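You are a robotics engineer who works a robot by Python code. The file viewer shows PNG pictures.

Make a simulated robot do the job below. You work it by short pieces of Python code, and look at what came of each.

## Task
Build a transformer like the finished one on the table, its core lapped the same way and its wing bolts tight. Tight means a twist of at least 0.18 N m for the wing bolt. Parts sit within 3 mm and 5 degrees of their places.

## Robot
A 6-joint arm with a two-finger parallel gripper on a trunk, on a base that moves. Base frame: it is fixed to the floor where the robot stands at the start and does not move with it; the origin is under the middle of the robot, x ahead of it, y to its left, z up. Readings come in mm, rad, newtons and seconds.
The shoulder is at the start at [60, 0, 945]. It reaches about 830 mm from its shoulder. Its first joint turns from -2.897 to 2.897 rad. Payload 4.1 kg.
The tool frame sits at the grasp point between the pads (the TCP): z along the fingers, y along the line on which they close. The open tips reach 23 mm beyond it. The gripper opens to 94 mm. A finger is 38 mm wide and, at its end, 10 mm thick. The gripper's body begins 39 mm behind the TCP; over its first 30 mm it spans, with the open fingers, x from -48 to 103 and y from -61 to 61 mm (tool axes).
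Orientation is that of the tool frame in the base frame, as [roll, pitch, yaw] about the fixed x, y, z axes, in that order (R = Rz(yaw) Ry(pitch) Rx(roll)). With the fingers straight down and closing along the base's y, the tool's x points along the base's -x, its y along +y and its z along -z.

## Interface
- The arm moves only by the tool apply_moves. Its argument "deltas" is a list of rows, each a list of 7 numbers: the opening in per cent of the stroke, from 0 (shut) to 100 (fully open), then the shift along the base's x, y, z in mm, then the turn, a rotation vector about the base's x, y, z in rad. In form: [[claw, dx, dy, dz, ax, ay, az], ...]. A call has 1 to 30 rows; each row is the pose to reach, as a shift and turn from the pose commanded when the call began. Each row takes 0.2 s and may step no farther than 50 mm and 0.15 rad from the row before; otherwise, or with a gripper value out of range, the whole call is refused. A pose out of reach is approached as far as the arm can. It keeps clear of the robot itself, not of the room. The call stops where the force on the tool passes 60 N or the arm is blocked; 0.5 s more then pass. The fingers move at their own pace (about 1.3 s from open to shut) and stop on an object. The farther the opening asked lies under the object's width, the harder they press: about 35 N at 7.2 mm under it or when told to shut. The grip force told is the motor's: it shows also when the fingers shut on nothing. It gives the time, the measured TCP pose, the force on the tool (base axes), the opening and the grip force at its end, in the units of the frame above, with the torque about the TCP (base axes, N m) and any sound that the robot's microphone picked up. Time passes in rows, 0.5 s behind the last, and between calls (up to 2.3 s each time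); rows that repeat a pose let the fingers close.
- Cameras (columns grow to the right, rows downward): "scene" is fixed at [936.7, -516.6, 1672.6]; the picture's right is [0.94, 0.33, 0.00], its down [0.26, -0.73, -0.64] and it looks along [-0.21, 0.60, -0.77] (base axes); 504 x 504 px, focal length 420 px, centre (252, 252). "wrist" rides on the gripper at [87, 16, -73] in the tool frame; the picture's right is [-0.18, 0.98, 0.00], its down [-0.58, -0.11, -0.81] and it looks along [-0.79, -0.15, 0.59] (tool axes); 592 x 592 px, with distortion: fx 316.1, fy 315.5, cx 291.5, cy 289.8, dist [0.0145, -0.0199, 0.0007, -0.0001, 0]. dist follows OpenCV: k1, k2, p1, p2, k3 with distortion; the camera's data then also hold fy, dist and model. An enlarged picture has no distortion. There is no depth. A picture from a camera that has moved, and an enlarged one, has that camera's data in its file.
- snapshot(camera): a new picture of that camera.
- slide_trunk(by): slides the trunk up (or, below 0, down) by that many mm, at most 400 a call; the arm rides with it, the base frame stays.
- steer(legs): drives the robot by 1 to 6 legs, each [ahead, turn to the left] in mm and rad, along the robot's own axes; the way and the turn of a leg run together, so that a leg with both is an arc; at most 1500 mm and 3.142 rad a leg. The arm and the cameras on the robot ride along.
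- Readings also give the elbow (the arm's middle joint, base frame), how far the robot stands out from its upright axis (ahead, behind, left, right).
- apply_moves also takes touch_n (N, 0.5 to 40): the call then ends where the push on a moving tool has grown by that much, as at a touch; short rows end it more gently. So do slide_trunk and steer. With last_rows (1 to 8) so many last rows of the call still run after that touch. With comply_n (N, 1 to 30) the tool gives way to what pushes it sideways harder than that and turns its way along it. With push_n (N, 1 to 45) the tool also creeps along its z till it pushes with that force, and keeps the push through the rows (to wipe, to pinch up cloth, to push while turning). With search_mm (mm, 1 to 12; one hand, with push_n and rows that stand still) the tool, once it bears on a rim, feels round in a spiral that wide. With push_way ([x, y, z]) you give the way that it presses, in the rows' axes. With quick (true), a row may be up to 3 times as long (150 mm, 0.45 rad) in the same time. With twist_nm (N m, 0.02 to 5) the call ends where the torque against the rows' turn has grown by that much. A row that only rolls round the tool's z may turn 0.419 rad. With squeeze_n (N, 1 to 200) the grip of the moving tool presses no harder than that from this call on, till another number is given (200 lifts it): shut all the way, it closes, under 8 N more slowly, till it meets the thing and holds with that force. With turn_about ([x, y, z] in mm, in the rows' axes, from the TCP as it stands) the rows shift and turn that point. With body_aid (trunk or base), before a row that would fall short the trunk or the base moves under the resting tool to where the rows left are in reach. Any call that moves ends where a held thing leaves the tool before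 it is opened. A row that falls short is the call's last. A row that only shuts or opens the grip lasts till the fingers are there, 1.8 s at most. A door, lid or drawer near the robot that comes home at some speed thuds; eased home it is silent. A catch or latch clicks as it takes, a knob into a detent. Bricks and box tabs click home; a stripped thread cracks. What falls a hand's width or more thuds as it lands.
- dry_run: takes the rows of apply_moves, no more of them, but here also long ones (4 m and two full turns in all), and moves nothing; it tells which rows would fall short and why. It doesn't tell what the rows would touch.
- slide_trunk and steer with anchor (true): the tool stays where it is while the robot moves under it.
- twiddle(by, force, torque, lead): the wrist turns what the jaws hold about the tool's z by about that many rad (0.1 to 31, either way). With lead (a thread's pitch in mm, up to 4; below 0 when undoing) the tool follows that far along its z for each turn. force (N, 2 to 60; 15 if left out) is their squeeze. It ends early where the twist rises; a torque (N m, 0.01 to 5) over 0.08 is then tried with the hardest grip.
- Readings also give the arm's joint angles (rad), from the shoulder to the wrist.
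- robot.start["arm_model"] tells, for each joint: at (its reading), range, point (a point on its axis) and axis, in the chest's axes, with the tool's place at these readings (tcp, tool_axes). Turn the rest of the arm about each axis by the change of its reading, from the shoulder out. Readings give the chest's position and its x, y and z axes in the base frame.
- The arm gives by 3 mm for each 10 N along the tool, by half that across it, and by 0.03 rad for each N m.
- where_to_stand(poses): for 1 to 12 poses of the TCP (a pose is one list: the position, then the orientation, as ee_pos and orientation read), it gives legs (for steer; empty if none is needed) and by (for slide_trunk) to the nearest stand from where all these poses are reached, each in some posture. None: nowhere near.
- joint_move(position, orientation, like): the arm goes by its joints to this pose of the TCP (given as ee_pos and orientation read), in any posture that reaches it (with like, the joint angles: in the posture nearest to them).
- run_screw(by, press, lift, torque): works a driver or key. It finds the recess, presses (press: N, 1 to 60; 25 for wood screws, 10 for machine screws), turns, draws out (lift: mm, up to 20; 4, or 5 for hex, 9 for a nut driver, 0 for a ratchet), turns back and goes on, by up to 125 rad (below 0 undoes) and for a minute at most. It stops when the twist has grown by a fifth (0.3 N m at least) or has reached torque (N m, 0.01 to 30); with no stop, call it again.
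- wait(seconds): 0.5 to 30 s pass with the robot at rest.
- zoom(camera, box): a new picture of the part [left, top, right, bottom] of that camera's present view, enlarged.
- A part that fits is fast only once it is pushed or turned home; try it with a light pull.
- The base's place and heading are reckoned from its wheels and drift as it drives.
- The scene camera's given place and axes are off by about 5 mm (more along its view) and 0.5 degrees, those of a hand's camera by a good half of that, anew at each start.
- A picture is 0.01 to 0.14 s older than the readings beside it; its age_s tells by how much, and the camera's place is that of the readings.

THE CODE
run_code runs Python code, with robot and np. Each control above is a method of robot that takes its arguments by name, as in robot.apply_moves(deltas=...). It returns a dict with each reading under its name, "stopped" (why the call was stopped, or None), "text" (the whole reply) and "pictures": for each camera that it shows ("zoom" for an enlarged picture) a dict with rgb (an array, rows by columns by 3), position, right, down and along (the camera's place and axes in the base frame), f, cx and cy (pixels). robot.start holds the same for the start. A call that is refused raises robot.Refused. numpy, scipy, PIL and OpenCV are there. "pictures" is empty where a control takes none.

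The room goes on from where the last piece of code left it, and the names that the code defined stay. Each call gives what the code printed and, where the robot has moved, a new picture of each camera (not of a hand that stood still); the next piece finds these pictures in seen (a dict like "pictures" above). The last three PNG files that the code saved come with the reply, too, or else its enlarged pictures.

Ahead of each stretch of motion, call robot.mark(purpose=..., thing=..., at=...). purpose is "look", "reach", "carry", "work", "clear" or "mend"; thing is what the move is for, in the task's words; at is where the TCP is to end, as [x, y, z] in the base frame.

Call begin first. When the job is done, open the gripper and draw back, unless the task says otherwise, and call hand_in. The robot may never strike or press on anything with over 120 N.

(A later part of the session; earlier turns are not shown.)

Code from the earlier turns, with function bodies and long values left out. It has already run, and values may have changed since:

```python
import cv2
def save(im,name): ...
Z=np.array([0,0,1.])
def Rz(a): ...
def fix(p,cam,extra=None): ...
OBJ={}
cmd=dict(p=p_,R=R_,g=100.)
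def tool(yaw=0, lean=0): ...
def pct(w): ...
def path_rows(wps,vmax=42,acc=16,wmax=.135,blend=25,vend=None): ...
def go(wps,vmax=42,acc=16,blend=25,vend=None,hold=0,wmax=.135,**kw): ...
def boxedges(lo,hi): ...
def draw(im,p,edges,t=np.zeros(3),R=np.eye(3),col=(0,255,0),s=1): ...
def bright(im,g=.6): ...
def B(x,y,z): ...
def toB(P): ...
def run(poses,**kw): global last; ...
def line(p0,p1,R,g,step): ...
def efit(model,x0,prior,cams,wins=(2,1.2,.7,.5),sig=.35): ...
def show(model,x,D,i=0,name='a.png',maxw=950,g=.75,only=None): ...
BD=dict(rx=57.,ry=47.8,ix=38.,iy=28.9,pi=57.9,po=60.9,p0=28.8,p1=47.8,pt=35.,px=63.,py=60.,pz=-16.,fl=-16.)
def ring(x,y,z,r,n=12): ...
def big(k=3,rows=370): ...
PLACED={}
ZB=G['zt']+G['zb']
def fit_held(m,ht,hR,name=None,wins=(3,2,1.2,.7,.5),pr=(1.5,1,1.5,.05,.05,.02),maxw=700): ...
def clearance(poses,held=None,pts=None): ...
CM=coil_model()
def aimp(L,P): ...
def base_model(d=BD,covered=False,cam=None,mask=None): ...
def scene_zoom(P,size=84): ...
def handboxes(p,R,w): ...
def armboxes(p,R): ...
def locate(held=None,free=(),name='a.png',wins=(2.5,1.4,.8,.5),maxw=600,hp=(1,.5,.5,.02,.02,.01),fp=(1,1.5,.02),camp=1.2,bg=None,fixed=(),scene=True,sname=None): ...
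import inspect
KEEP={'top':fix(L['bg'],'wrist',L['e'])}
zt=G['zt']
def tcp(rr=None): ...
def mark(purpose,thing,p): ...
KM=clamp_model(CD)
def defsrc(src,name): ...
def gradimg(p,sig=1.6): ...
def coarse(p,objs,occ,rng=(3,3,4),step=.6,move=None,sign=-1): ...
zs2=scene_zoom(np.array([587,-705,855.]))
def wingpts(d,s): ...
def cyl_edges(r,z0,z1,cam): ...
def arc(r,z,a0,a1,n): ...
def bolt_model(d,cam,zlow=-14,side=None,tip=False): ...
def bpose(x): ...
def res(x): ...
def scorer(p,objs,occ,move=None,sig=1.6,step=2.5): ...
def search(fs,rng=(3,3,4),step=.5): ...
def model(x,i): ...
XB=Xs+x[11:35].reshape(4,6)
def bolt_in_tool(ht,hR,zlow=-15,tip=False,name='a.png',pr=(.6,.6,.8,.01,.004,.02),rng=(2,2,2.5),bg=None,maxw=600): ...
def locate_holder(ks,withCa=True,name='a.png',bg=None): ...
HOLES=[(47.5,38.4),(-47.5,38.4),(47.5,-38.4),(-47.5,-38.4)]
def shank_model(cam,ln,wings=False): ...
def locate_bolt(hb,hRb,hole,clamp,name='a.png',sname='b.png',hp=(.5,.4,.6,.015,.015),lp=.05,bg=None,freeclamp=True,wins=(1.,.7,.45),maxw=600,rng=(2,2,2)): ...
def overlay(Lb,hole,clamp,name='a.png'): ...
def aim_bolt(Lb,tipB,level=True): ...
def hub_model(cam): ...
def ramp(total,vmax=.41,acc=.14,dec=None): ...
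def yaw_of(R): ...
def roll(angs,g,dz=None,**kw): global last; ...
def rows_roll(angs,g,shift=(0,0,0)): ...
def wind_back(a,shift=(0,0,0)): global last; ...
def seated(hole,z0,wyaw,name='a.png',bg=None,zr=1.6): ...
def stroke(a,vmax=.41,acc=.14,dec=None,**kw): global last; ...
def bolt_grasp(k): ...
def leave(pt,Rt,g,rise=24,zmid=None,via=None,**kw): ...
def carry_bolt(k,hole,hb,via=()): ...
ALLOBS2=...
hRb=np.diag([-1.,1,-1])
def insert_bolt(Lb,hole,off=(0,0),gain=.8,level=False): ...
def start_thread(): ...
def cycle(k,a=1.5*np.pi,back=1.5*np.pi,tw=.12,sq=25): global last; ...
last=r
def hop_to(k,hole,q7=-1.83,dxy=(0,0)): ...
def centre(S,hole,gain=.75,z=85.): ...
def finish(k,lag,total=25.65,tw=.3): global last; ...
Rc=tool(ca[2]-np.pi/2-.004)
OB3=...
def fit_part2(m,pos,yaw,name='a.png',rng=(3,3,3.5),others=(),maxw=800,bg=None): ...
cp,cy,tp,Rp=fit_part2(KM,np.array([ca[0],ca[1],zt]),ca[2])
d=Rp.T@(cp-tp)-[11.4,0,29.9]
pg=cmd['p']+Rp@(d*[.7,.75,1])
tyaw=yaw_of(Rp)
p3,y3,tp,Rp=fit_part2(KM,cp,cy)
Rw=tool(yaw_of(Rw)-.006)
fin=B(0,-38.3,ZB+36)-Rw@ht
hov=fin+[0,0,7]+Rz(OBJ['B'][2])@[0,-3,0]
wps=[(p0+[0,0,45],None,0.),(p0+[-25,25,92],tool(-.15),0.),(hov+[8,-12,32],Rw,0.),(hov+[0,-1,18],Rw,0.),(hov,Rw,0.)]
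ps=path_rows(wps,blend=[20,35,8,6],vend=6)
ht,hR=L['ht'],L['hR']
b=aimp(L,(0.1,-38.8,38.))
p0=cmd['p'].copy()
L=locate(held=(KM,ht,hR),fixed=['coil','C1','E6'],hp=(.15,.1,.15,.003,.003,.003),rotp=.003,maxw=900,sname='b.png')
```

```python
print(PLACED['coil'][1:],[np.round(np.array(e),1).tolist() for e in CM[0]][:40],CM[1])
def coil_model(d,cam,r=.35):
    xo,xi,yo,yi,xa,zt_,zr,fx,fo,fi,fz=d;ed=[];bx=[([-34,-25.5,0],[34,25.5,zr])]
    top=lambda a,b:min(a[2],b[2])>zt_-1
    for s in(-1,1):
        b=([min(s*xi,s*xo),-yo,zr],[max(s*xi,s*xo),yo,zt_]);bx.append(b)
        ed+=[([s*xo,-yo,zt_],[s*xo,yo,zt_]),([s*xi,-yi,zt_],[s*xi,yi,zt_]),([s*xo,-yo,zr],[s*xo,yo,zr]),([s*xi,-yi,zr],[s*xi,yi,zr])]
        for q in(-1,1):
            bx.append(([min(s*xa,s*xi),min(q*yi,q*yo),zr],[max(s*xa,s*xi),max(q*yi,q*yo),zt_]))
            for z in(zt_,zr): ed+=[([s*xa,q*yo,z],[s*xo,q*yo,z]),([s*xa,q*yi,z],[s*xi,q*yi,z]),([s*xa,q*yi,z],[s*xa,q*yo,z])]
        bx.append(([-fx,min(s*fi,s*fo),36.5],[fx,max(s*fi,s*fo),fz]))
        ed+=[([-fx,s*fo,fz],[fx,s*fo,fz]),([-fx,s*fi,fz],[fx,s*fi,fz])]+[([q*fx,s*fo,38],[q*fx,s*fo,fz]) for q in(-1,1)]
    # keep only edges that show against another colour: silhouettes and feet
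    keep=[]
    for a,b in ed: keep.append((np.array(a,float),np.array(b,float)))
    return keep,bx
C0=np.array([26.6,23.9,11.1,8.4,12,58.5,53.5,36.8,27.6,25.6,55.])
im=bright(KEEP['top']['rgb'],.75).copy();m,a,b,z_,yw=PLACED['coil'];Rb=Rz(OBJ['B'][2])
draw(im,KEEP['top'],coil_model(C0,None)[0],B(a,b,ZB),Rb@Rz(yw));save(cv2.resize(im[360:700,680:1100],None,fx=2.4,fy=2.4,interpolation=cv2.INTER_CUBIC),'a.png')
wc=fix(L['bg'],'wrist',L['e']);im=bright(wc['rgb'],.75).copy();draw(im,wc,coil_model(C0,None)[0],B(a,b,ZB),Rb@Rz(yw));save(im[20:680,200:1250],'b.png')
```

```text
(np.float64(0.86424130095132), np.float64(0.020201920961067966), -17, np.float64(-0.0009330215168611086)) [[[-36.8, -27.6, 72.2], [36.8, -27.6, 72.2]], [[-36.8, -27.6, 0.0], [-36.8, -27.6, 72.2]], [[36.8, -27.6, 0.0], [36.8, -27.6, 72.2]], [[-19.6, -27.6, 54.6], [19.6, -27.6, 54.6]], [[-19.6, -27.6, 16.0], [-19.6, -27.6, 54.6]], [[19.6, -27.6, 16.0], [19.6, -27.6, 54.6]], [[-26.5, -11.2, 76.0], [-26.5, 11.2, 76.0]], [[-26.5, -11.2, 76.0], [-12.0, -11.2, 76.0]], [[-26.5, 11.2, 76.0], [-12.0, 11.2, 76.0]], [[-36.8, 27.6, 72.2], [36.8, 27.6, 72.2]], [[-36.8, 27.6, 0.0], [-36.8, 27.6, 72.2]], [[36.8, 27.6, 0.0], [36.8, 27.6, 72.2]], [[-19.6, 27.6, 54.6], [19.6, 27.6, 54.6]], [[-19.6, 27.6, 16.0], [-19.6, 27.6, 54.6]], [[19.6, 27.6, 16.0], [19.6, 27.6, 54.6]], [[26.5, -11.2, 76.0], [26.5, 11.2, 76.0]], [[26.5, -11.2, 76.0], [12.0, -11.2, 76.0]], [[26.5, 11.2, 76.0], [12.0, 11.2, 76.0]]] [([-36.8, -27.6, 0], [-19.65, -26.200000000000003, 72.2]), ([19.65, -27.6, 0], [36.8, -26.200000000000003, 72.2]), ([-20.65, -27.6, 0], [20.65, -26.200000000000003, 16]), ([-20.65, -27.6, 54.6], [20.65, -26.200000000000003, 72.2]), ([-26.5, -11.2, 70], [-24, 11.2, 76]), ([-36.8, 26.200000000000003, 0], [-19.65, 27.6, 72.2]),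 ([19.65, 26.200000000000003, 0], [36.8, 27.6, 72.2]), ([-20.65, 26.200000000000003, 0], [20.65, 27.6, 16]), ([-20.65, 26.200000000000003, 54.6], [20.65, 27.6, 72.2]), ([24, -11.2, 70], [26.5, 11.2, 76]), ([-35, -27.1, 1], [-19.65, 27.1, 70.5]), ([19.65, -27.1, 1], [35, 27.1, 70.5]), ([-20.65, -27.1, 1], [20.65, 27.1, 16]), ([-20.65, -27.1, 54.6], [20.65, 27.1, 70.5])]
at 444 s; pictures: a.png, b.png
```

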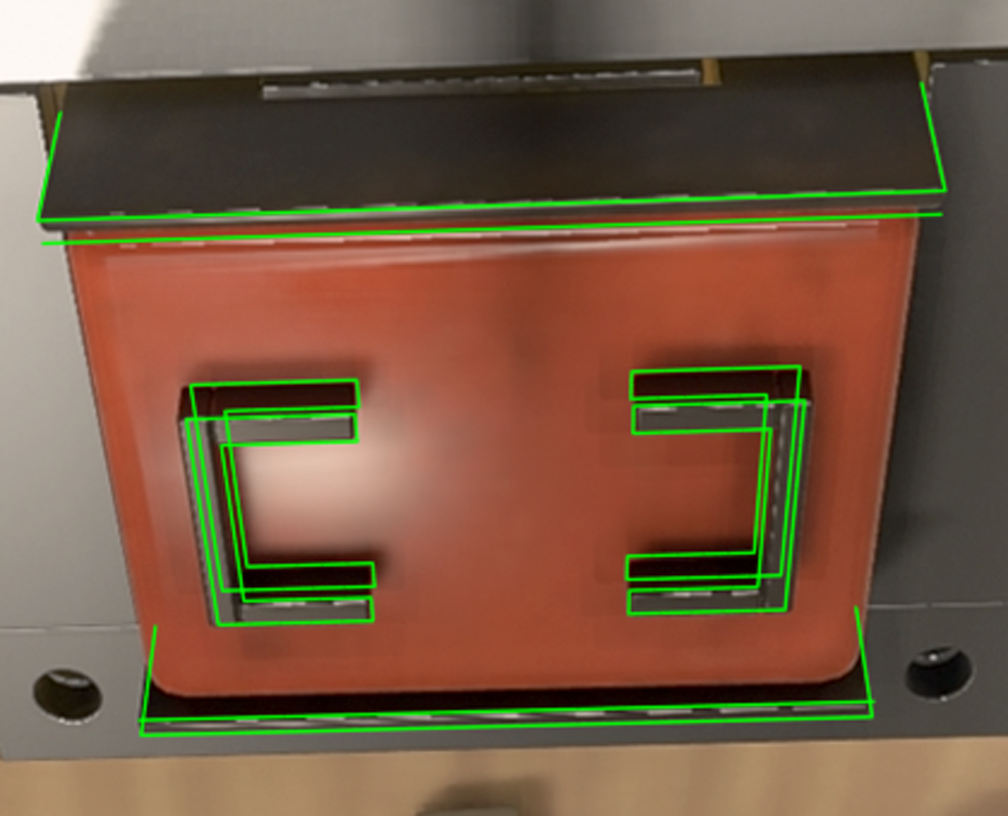

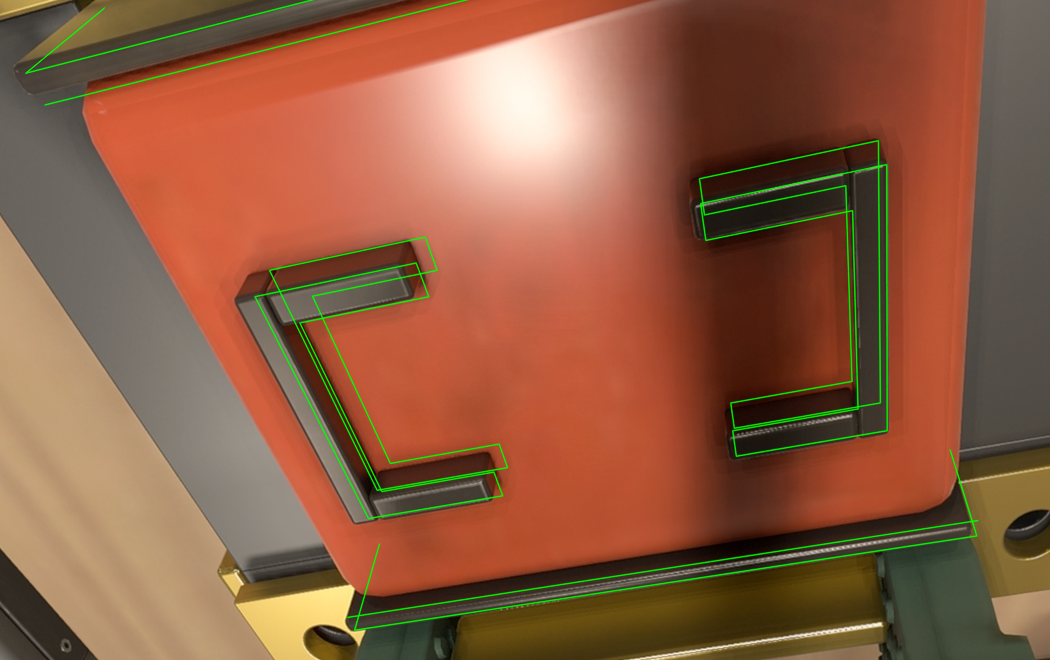

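```python
C1_=np.array([27.2,24.5,11.1,8.5,12.1,58.5,53.5,36.8,27.6,26.1,55.])
zB=KEEP['sz']['B'];cm_=[KEEP['top'],zB];pl0=PLACED['coil']
def model(x,i):
    objs=[coil_model(C1_+x[:11],None)+(B(pl0[1]+x[11],pl0[2]+x[12],ZB),Rb@Rz(x[13]))]+[([],m[1],B(a,b,ZB+z),Rb@Rz(yw)) for k,(m,a,b,z,yw) in PLACED.items() if k in('E6','I6')]
    return objs,[],cm_[i]
x,sd,D=efit(model,np.zeros(14),np.r_[np.full(11,.3),.3,.3,.005],2,(.7,.5,.4));C2_=C1_+x[:11];print(C2_,x[11:],sd)
show(model,x,D,0,'c.png',700)
PLACED['coil']=(coil_model(C2_,None),pl0[1]+x[11],pl0[2]+x[12],0,x[13])
L=locate(held=(KM,ht,hR),fixed=['coil','C1','E6'],hp=(.15,.1,.15,.003,.003,.003),rotp=.003,maxw=900,sname='b.png',bg=L['bg'])
```

```text
[27.34 24.68 11.25  8.55 12.12 58.61 54.13 36.69 27.74 26.15 54.71] [-0.09  0.04 -0.  ] [0.04 0.04 0.03 0.04 0.04 0.04 0.06 0.05 0.05 0.05 0.05 0.02 0.02 0.  ]
coarse [ 1.2 -0.4  1.2] 0.67
cam e [ 1.23 -0.46  1.09] [-0.6 -0.1 -2. ] sd [0.11 0.12 0.09] scene e [-0.09 -0.09  0.04] tcp in B [  0.48 -50.56  68.04] yaw 89.89 -cmd [ 1.43 -0.86  1.03]
held in B [  0.34 -38.99  38.18] deg [0.25 0.35 0.04] | slip [-0.04 -0.07 -0.  ] [-0.   -0.07  0.09]
at 444 s; pictures: c.png, a.png, b.png
```

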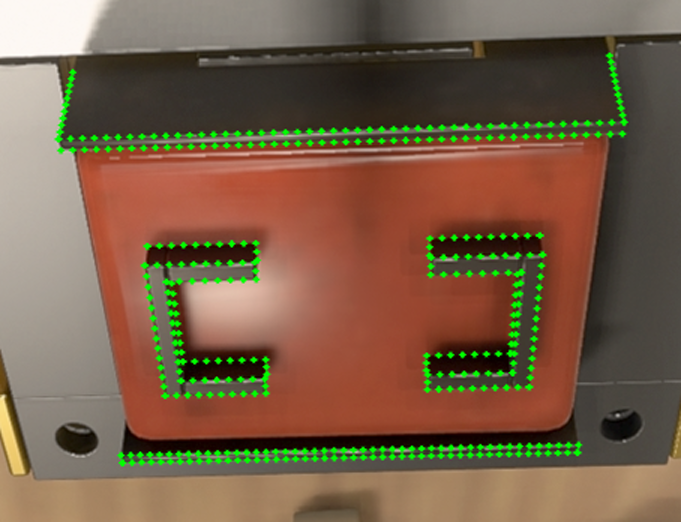

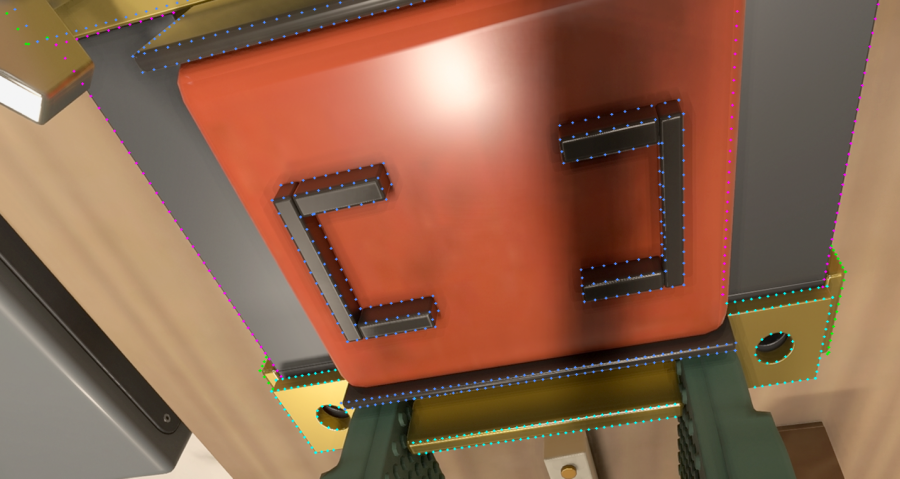

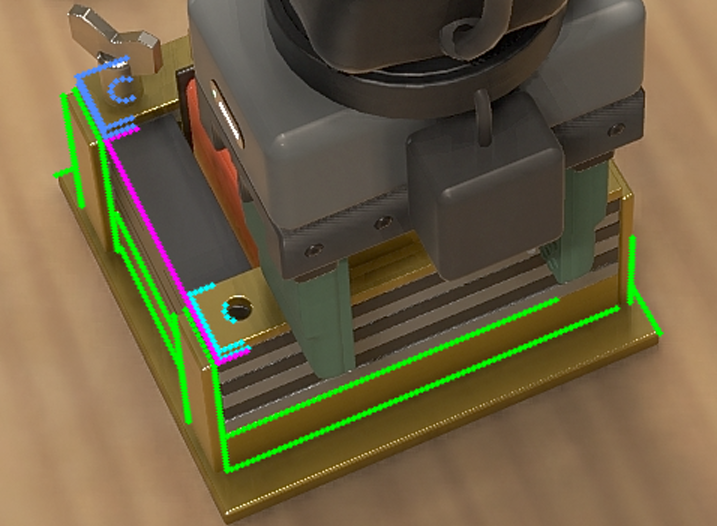

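```python
ht,hR=L['ht'],L['hR']
a=aimp(L,(0.05,-38.25,37.2));b=aimp(L,(0.05,-38.25,35.3))
run([(a,cmd['R'],0.),((a+b)/2,cmd['R'],0.),(b,cmd['R'],0.)],touch_n=8)
L=locate(held=(KM,ht,hR),fixed=['coil','C1','E6'],hp=(.15,.1,.15,.003,.003,.003),rotp=.003,maxw=900,sname='b.png')
```

```text
t 445.1 p [ 507.38 -524.05  888.1 ] B [ -0.01 -49.55] err [ 1.26 -0.53  1.29] [-1. -6. 12.] F [ 0.1 -0.1  6.5] M [0.08 0.04 0.04] w 55.2 35.0
coarse [ 0.8 -0.8  1.2] 0.66
cam e [ 0.85 -0.61  1.36] [-0.6  1.1  0.2] sd [0.11 0.11 0.09] scene e [-0.13 -0.1   0.05] tcp in B [  0.08 -49.46  66.52] yaw 89.94 -cmd [ 1.32 -0.5   2.39]
held in B [  0.09 -37.89  36.66] deg [0.34 0.07 0.11] | slip [-0.04  0.03  0.01] [ 0.01 -0.03  0.02]
at 445 s; pictures: scene, wrist, a.png, b.png
```

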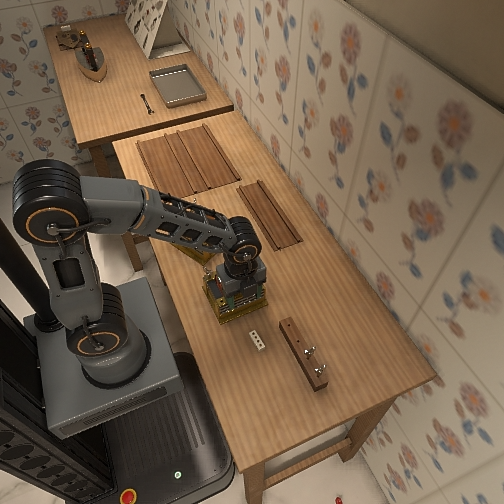

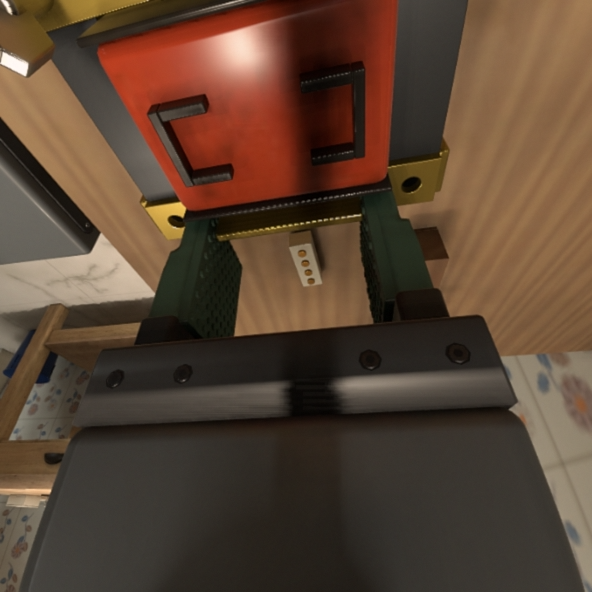

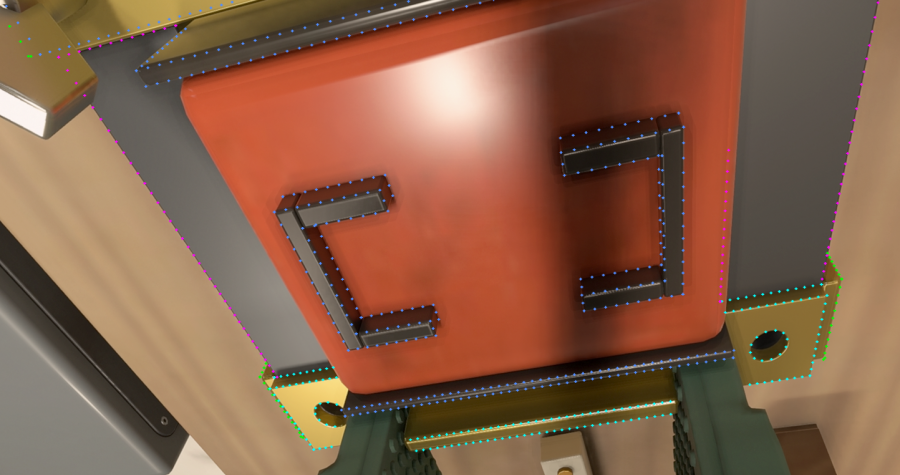

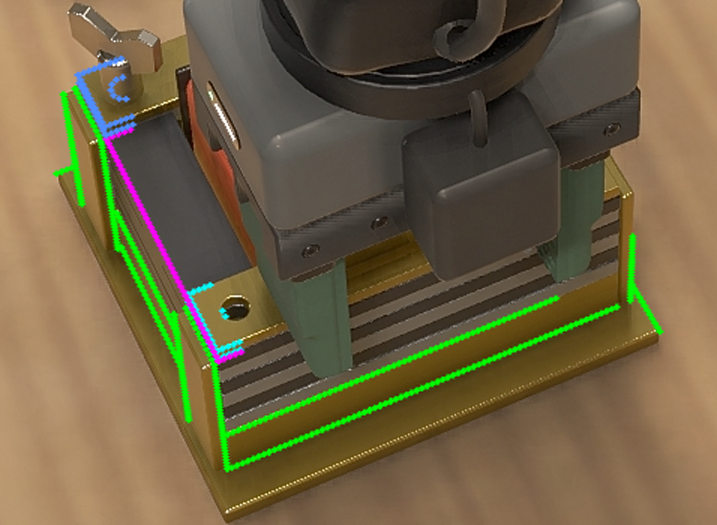

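```python
PLACED['C2']=(KM,float(L['P'][0]),float(L['P'][1])-.3,36,0.001)
p0=cmd['p']+[0,0,1.1];R0=cmd['R'];mark('clear','clamp bar',p0+[0,0,35])
run([(p0,R0,pct(63)),(p0,R0,pct(63))])
g_,Rg=bolt_grasp(2);hov=g_+[0,0,22]
mark('reach','wing bolt',g_)
wps=[(p0+[0,-1,14],R0,pct(63)),(p0+[0,-4,40],R0,pct(63)),(hov+[-15,35,16],tool(-.2),pct(16)),(hov,Rg,pct(16))]
go(wps,blend=[4,16,25],vend=9,wmax=.148)
def scene_fit(free,name='b.png',fixed=('coil','C1','C2')):
    zs=scene_zoom(B(0,0,ZB+30))['raw'];Rb=Rz(OBJ['B'][2]);PL=dict(PLACED);t,R=tcp();occ=handboxes(t,R,last['width'])+armboxes(t,R);bm=base_model(BD,True,toB(fix(zs,'scene')['position'])-[0,0,ZB])
    def model(x,i):
        objs=[bm+(B(0,0,ZB),Rb)]
        for k,(m,a,b,z,yw) in PL.items():
            if k in free: j=3+3*free.index(k);objs.insert(1,(m[0],m[1],B(a+x[j],b+x[j+1],ZB+z),Rb@Rz(yw+x[j+2])))
            else: objs.append((m[0] if k in fixed else [],m[1],B(a,b,ZB+z),Rb@Rz(yw)))
        return objs,occ,fix(zs,'scene',np.r_[x[:3],0,0,0])
    x,sd,D=efit(model,np.zeros(3+3*len(free)),np.r_[.4,.4,.15,np.tile([.7,.7,.01],len(free))],1,(1.2,.8,.5));show(model,x,D,0,name,700);print('scene e',x[:3])
    for i,k in enumerate(free):
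        j=3+3*i;m,a,b,z,yw=PL[k];PLACED[k]=(m,a+x[j],b+x[j+1],z,yw+x[j+2]);print(k,np.array(PLACED[k][1:3]),round(np.degrees(PLACED[k][4]),2))
scene_fit(['C2','C1'])
t_,R_=locate_holder([2,3],withCa=False);print(t_-hov)
```

```text
t 445.9 p [ 506.46 -524.    887.4 ] B [ -0.92 -49.46] err [ 0.34 -0.48 -0.51] [3. 3. 9.] F [0.6 0.3 0.3] M [-0.01 -0.03 -0.02] w 63.1 0.0
t 449.2 p [ 587.33 -705.2   911.4 ] B [  70.69 -234.51] err [ 1.17  0.48 -0.51] [ 0. -4. 10.] F [ 0.3  0.2 -0.5] M [ 0.01 -0.01  0.01] w 16.3 0.0
scene e [-0.16 -0.15  0.06]
C2 [  0.09 -37.55] -0.1
C1 [ 0.28 38.44] -0.1
e [-0.65 -0.33  1.76] [-0.  -0.6 -3.2] sd [0.23 0.21 0.2 ] tcp [ 585.77 -706.77  912.75] tilt mrad [ 0.1 -0.8  5.3] score 0.63
[-0.39 -1.09  0.84]
at 449 s; pictures: scene, wrist, b.png, a.png
```

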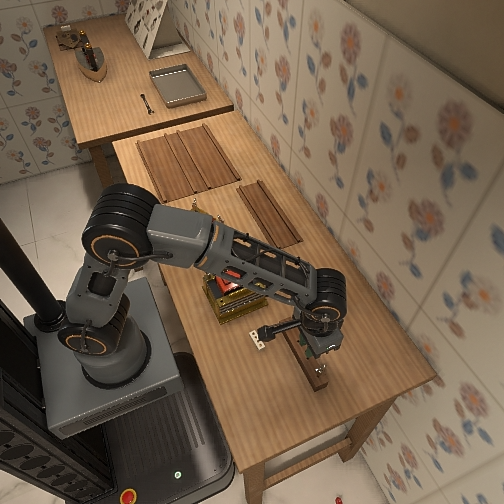

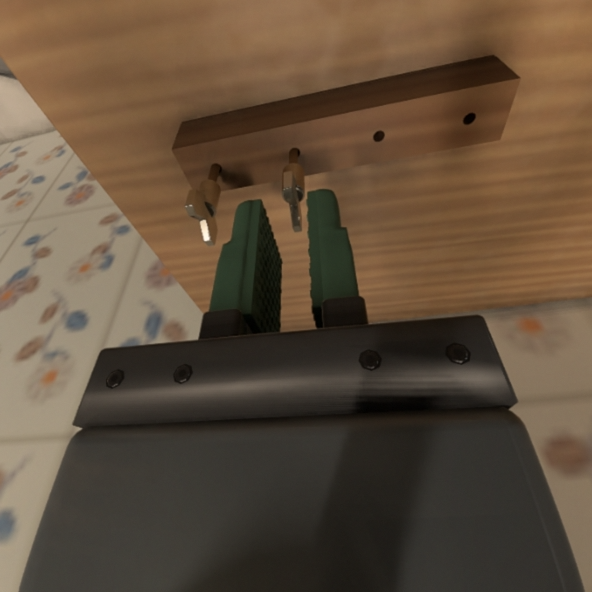

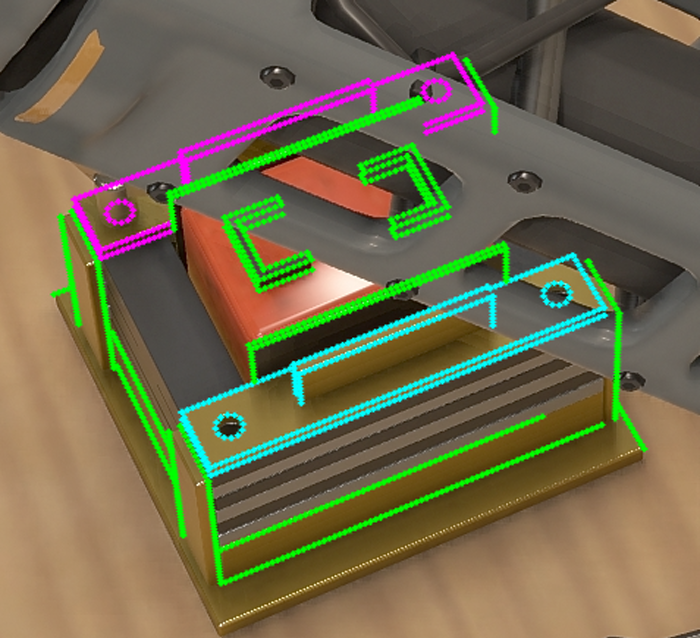

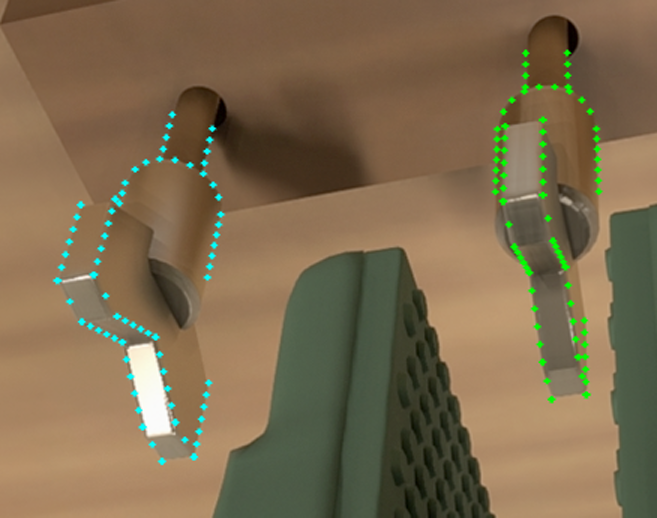

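```python
def holder_model(d,empty):
    hw_,hl,ht_=d;lo=[-hw_,-hl,0];hi=[hw_,hl,ht_]
    ed=[e for e in boxedges(lo,hi) if min(e[0][2],e[1][2])>1]
    for k in empty: ed+=ring(0,66.05-44.03*k,ht_,2.95)
    return ed,[(lo,hi)]
zc=scene_zoom(np.array([586,-680,828.]));HP=np.array([586.2,-680.6,zt]);H0=np.array([15,85,28.5])
bgh=big();tph,Rph=t_,R_
wch=fix(bgh,'wrist',np.r_[-.65,-.33,1.76,0,-.0006,-.0032]);cm_=[zs2,KEEP['sz']['H1'],wch]
def model(x,i): return [holder_model(H0+x[:3],[0,1] if i==2 else [])+(HP+[x[3],x[4],0],Rz(.022+x[5]))],(handboxes(tph,Rph,16) if i==2 else [([-14,-5,0],[14,5,32],XB[k][:3],np.eye(3)) for k in range(4)]),cm_[i]
x,sd,D=efit(model,np.zeros(6),np.r_[.5,1,.5,.7,1,.005],3,(2,1.2,.7,.5));H1=H0+x[:3];HP1=HP+[x[3],x[4],0];HY=.022+x[5];print(H1,HP1,HY);show(model,x,D,2,'b.png',800)
srch=inspect.getsource(locate_holder).replace("([],[([-14,-82,0],[14,82,28.5])],np.array([586.1,-680.6,zt]),Rz(.023))","holder_model(H1,[k for k in range(4) if k not in ks])+(HP1,Rz(HY))");defsrc(srch,'locate_holder')
t_,R_=locate_holder([2,3],withCa=False,name=None,bg=bgh);print(t_-hov)
def down_to_bolt(k,ks,t_):
    pg=cmd['p']+(hov-t_)*[.72,.72,1]+[0,0,-22]
    go([(pg+[0,0,10],Rg,pct(16)),(pg,Rg,pct(16))],vmax=12,acc=8,blend=3,vend=4)
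    t_,R_=locate_holder(ks,withCa=False);t,R=bpose(XB[k]);hb=R_.T@(t-t_);print(t_-g_,hb,R_.T@(t+R@[0,0,24]-t_));return hb
hb=down_to_bolt(2,[2,3],t_)
```

```text
[15.03 85.36 29.76] [ 585.66 -680.96  799.55] 0.024236816411735595
e [-0.47 -0.35  1.6 ] [ 0.4 -0.4 -3.8] sd [0.2  0.14 0.13] tcp [ 585.92 -706.82  912.56] tilt mrad [ 0.5 -0.5  4.6] score 0.68
[-0.24 -1.13  0.65]
t 450.5 p [ 587.67 -704.7   888.8 ] B [  71.05 -234.03] err [ 1.33  0.17 -0.45] [-1. -2.  9.] F [0.1 0.  1. ] M [-0.01  0.01  0.02] w 16.3 0.1
e [-0.35 -0.84  1.09] [ 1.2  0.3 -0.7] sd [0.17 0.13 0.13] tcp [ 586.61 -706.26  889.5 ] tilt mrad [ 0.7 -2.3  6.7] score 0.7
[ 0.44 -0.57 -0.41] [ 0.53  0.27 42.01] [ 0.47  0.28 18.01]
at 450 s; pictures: scene, wrist, b.png, a.png
```

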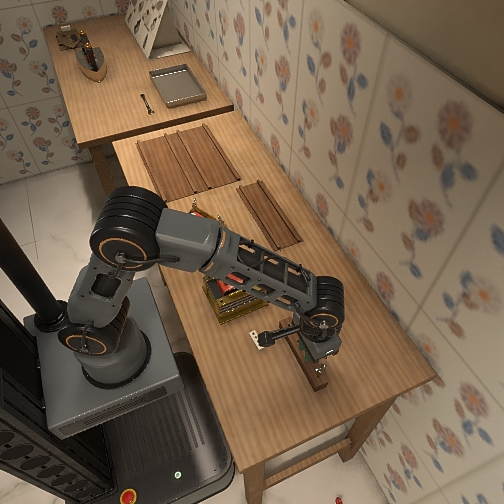

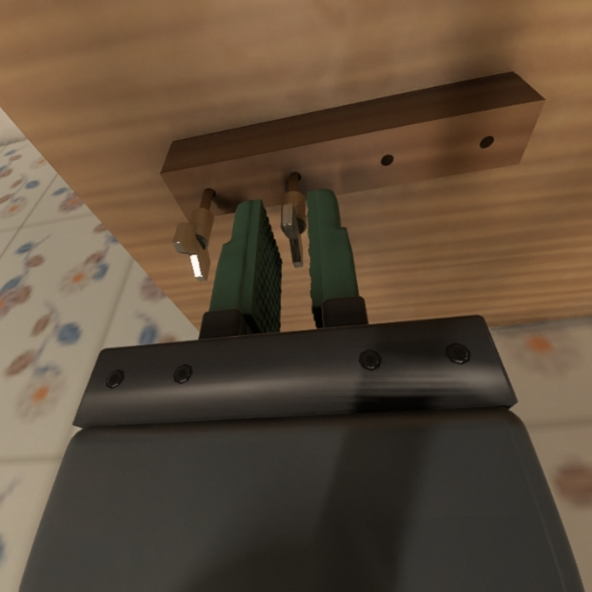

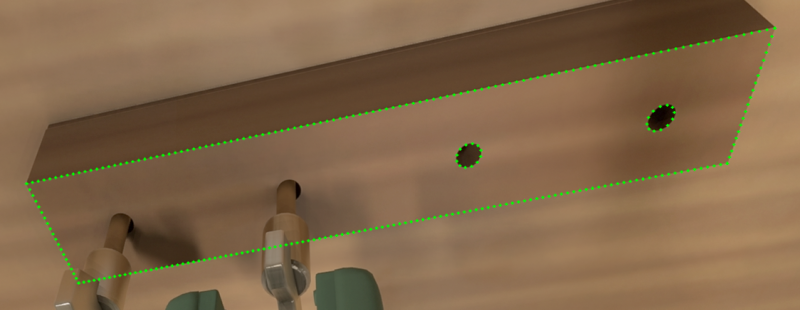

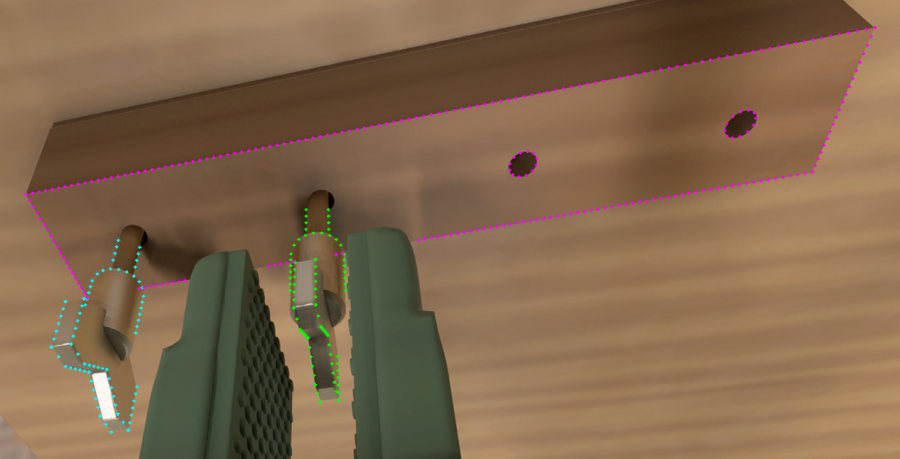

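```python
ALLOBS2=np.vstack([ALLOBS2[:-14],[np.r_[XB[3][:2]+[a,0],877] for a in range(-12,13,4)],[B(a,-38.4,ZB+54) for a in range(-28,29,2)]])
hb[1]=0;hb=hb+[-.8,0,.8];h=HOLES[3]
srcc=inspect.getsource(carry_bolt).replace("zt_=987.","zt_=976.");defsrc(srcc,'carry_bolt')
carry_bolt(2,h,hb)
Lb=locate_bolt(hb,hRb,h,'C2',name=None,lp=.2,wins=(1.4,1,.7,.45));overlay(Lb,h,'C2')
```

```text
t 451.2 p [ 587.68 -704.98  889.3 ] B [  71.05 -234.31] err [ 1.34 -0.11  0.05] [-1. -2.  9.] F [-1. -1.  1.] M [-0.09  0.01  0.04] w 2.7 34.9
    ['mean force: [0.31, -0.13, 0.52]']
t 452.0 p [ 586.91 -705.22  902.4 ] B [  70.26 -234.51] err [ 0.54 -0.13 -0.85] [-1. -2.  9.] F [-0.7 -1.2 -0.4] M [-0.03 -0.02  0.  ] w 2.7 34.8
24 tip clearance 14.8
t 457.1 p [ 460.   -516.79  956.8 ] B [-46.96 -39.9 ] err [ 0.61 -1.48  1.31] [6. 2. 7.] F [ 0.1  0.1 -1. ] M [ 0.01 -0.01  0.03] w 2.7 34.9
[0.051, -0.291, 0.0, 2.337, 0.003, 1.098, -2.815]
coarse [-0.  -1.2  0.2] 0.69 [-0.4 -1.5 -0.5] 1.32 e [-0.93 -1.67 -0.23] [  0.8   0.7 -10.2] tcp [-46.72 -39.37 133.8 ] -cmd [ 0.78 -0.97  0.99]
in hand [ 0.68  1.01 41.87] tilt [-1.66 -0.14] len 43.78 | clamp [  0.05 -37.64] 0.01
hub-hole [ 0.93 -1.98 91.93] tip-hole [ 0.26 -2.88 48.17] lean deg [0.88 1.19] sd [0.14 0.12 0.23] [0.23 0.24]
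at 457 s; pictures: scene, wrist, a.png
```

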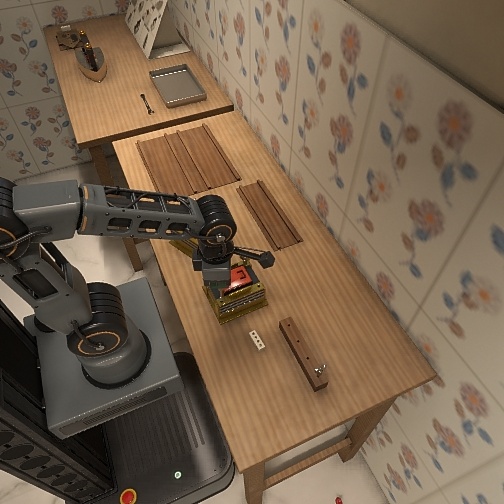

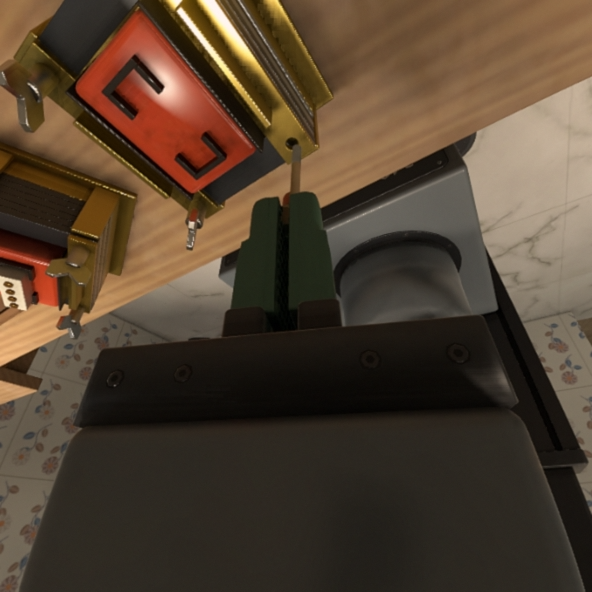

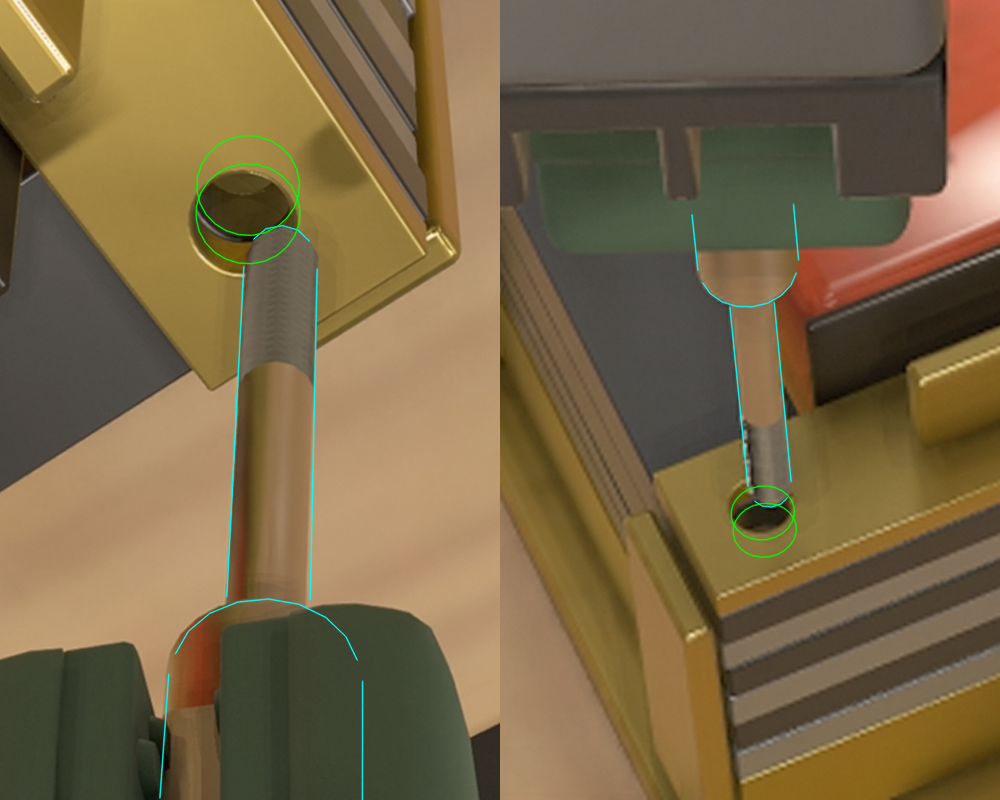

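```python
pa,Ra=aim_bolt(Lb,(h[0]+.05,h[1]+.1,42.5))
go([(pa,Ra,0.)],vmax=5,acc=4,wmax=.02)
Lb=locate_bolt(Lb['hb'],Lb['hRb'],h,'C2',name=None,hp=(.3,.2,.3,.01,.006),lp=.2,rng=(1.2,1.2,1.2));overlay(Lb,h,'C2')
```

```text
t 458.0 p [ 459.79 -514.24  949.2 ] B [-47.04 -37.36] err [ 1.99 -0.07 -0.64] [ 1. -2.  6.] F [-0.4 -0.  -0.5] M [0.03 0.03 0.  ] w 2.7 35.2
coarse [ 0.2 -1.5  1.7] 0.73 [0.  0.  0.4] 1.41 e [ 0.06 -1.71  1.45] [-0.   1.7 -4.6] tcp [-47.67 -38.53 128.46] -cmd [ 1.35 -1.34  1.3 ]
in hand [ 0.68  0.92 41.46] tilt [-0.29  0.05] len 43.94 | clamp [  0.09 -37.65] 0.01
hub-hole [ 0.77 -0.49 87.  ] tip-hole [ 0.83 -1.03 43.06] lean deg [-0.09  0.7 ] sd [0.13 0.1  0.19] [0.19 0.21]
at 458 s; pictures: scene, wrist, a.png
```

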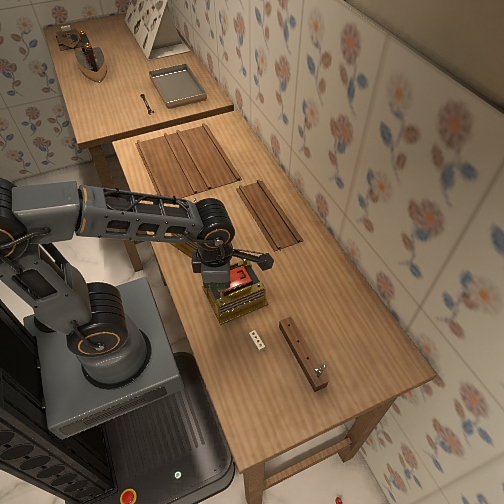

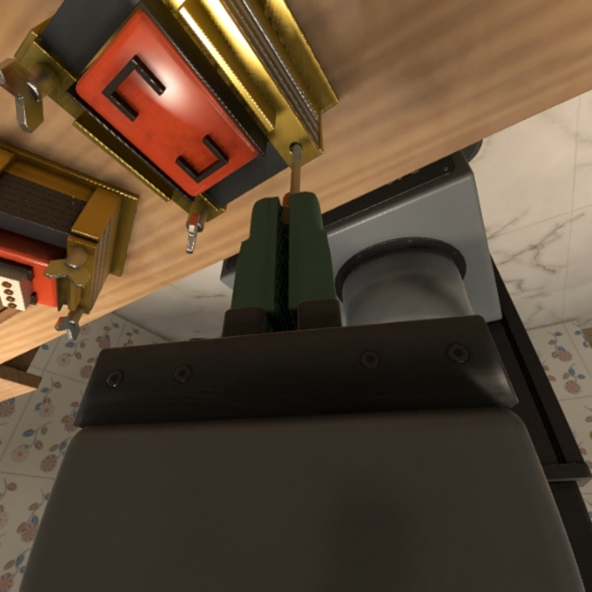

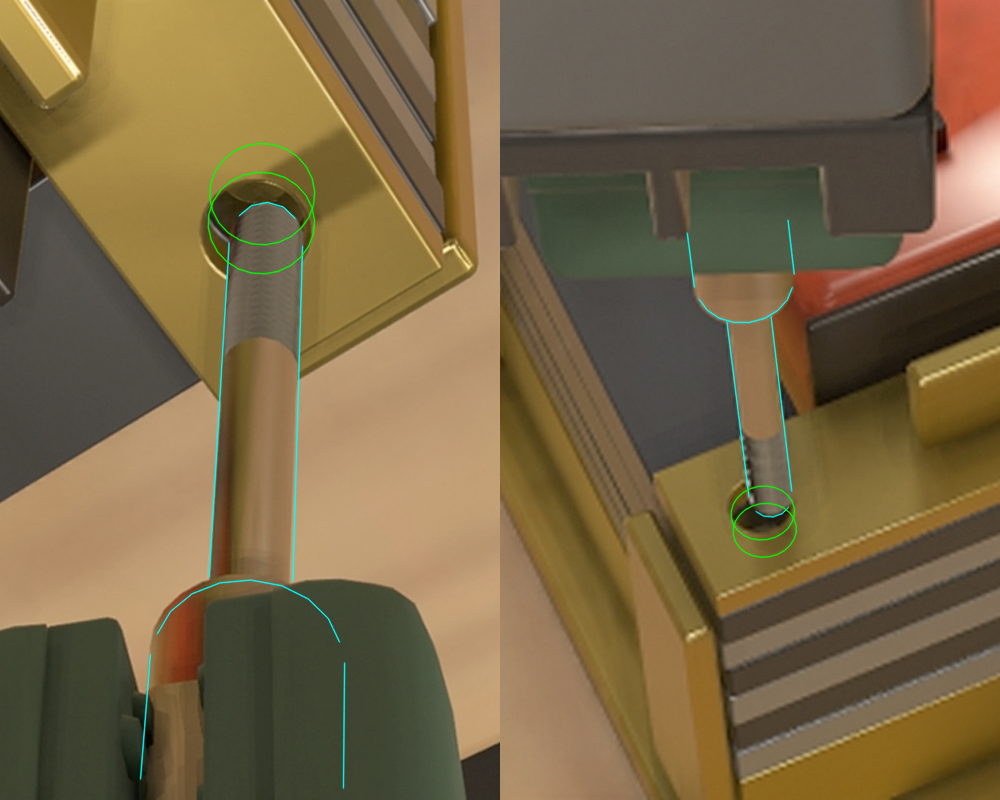

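```python
Lb['ax']=(Lb['ax']*.6+Z*.4);pa,Ra=aim_bolt(Lb,(h[0]+.1,h[1]+.3,41.6))
run([((cmd['p']+pa)/2,Ra,0.),(pa,Ra,0.)],touch_n=4)
Lb=locate_bolt(Lb['hb'],Lb['hRb'],h,'C2',name=None,hp=(.3,.2,.3,.006,.004),lp=.2,rng=(1.2,1.2,1.2));overlay(Lb,h,'C2')
```

```text
t 458.9 p [ 459.09 -514.41  948.2 ] B [-47.75 -37.48] err [ 1.98 -0.9  -0.19] [0. 1. 5.] F [-0.5 -0.1  0.3] M [ 0.04 -0.01 -0.02] w 2.7 35.2
coarse [-0.7 -0.8  1.3] 0.72 [-0.1  0.  -0.3] 1.41 e [-0.92 -1.04  0.9 ] [ 1.   1.7 -4. ] tcp [-48.8  -37.61 125.92] -cmd [ 0.89 -1.12  0.21]
in hand [ 0.81  0.94 41.41] tilt [-0.16  0.03] len 43.8 | clamp [  0.02 -37.66] 0.02
hub-hole [-0.31  0.76 84.5 ] tip-hole [-0.34  0.51 40.7 ] lean deg [0.04 0.32] sd [0.11 0.09 0.19] [0.17 0.18]
at 459 s; pictures: scene, wrist, a.png
```

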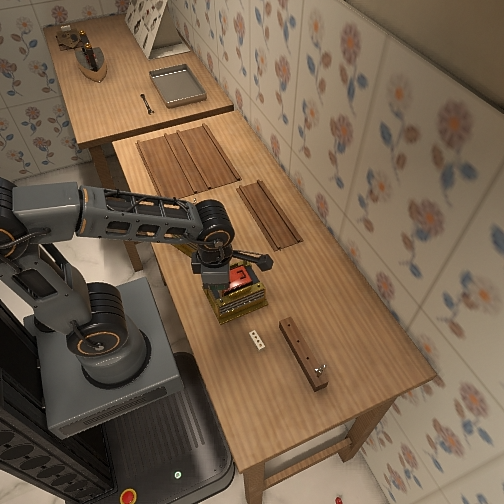

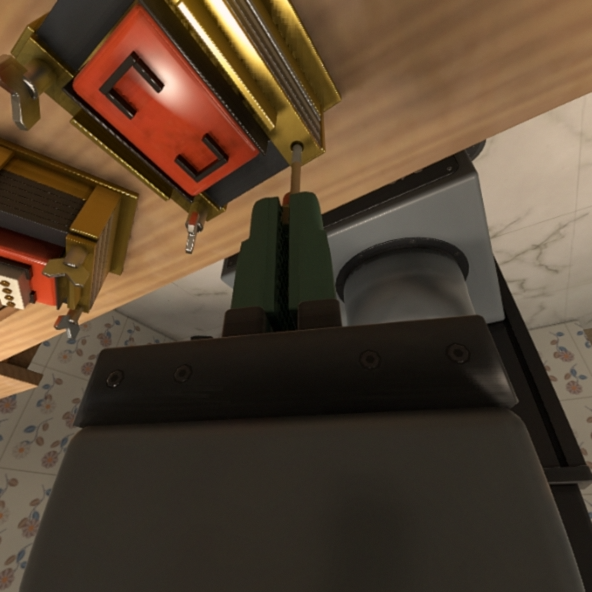

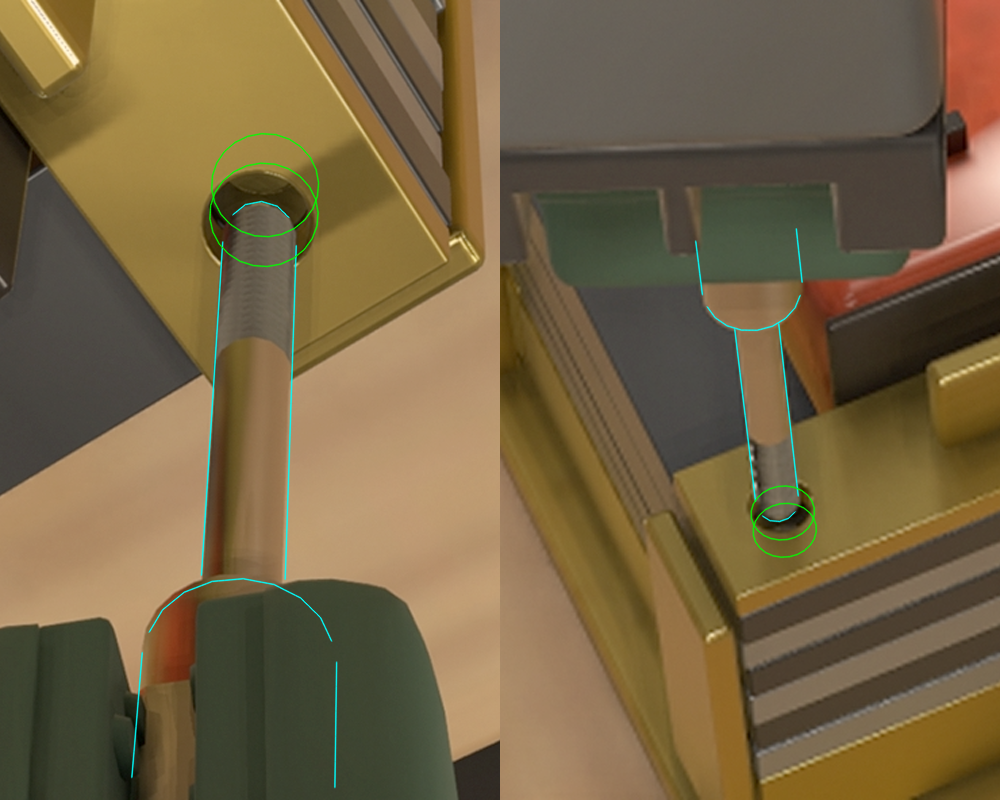

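```python
p0=cmd['p'].copy();R0=cmd['R'];a=p0+[.4,-.2,-8];b=p0+[.65,-.45,-36.7];c=p0+[.65,-.45,-44]
r=run(line(p0,a,R0,0.,3)+line(a,b,R0,0.,4.8)+line(b,c,R0,0.,1.9),touch_n=4);print('tip z by travel',Lb['tip'][2]-(p0[2]-cmd['p'][2]))
L=locate(fixed=['coil','C1','C2'],maxw=700,sname='b.png')
print('tcp-hole',L['tB']-[*h,0],'tool z tilt deg',np.degrees(Rz(OBJ['B'][2]).T@L['R'][:,2])[:2],'hub',toB(L['p']+L['R']@Lb['hb'])-[*h,ZB])
```

```text
t 461.9 p [ 458.59 -514.35  909.1 ] B [-48.25 -37.4 ] err [ 0.83 -0.39  0.  ] [-5.  2.  6.] F [-1.4 -2.  -0.7] M [-0.1  -0.02  0.02] w 2.8 35.4
    ['stopped in row 12: the force on the tool changed by as much as was asked; the commanded pose now lies on the r']
tip z by travel 1.417667744435903
coarse [ 0.4 -0.6 -1. ] 0.67
cam e [ 0.49 -0.67 -1.08] [-0.8  3.2 -1.9] sd [0.12 0.1  0.09] scene e [-0.07 -0.19 -0.05] tcp in B [-48.23 -38.6   85.54] yaw -23.73 -cmd [ 0.83 -1.63 -0.88]
tcp-hole [-0.73 -0.2  85.54] tool z tilt deg [0.59 1.34] hub [ 0.07 -0.41 44.12]
at 462 s; pictures: scene, wrist, a.png, b.png
```

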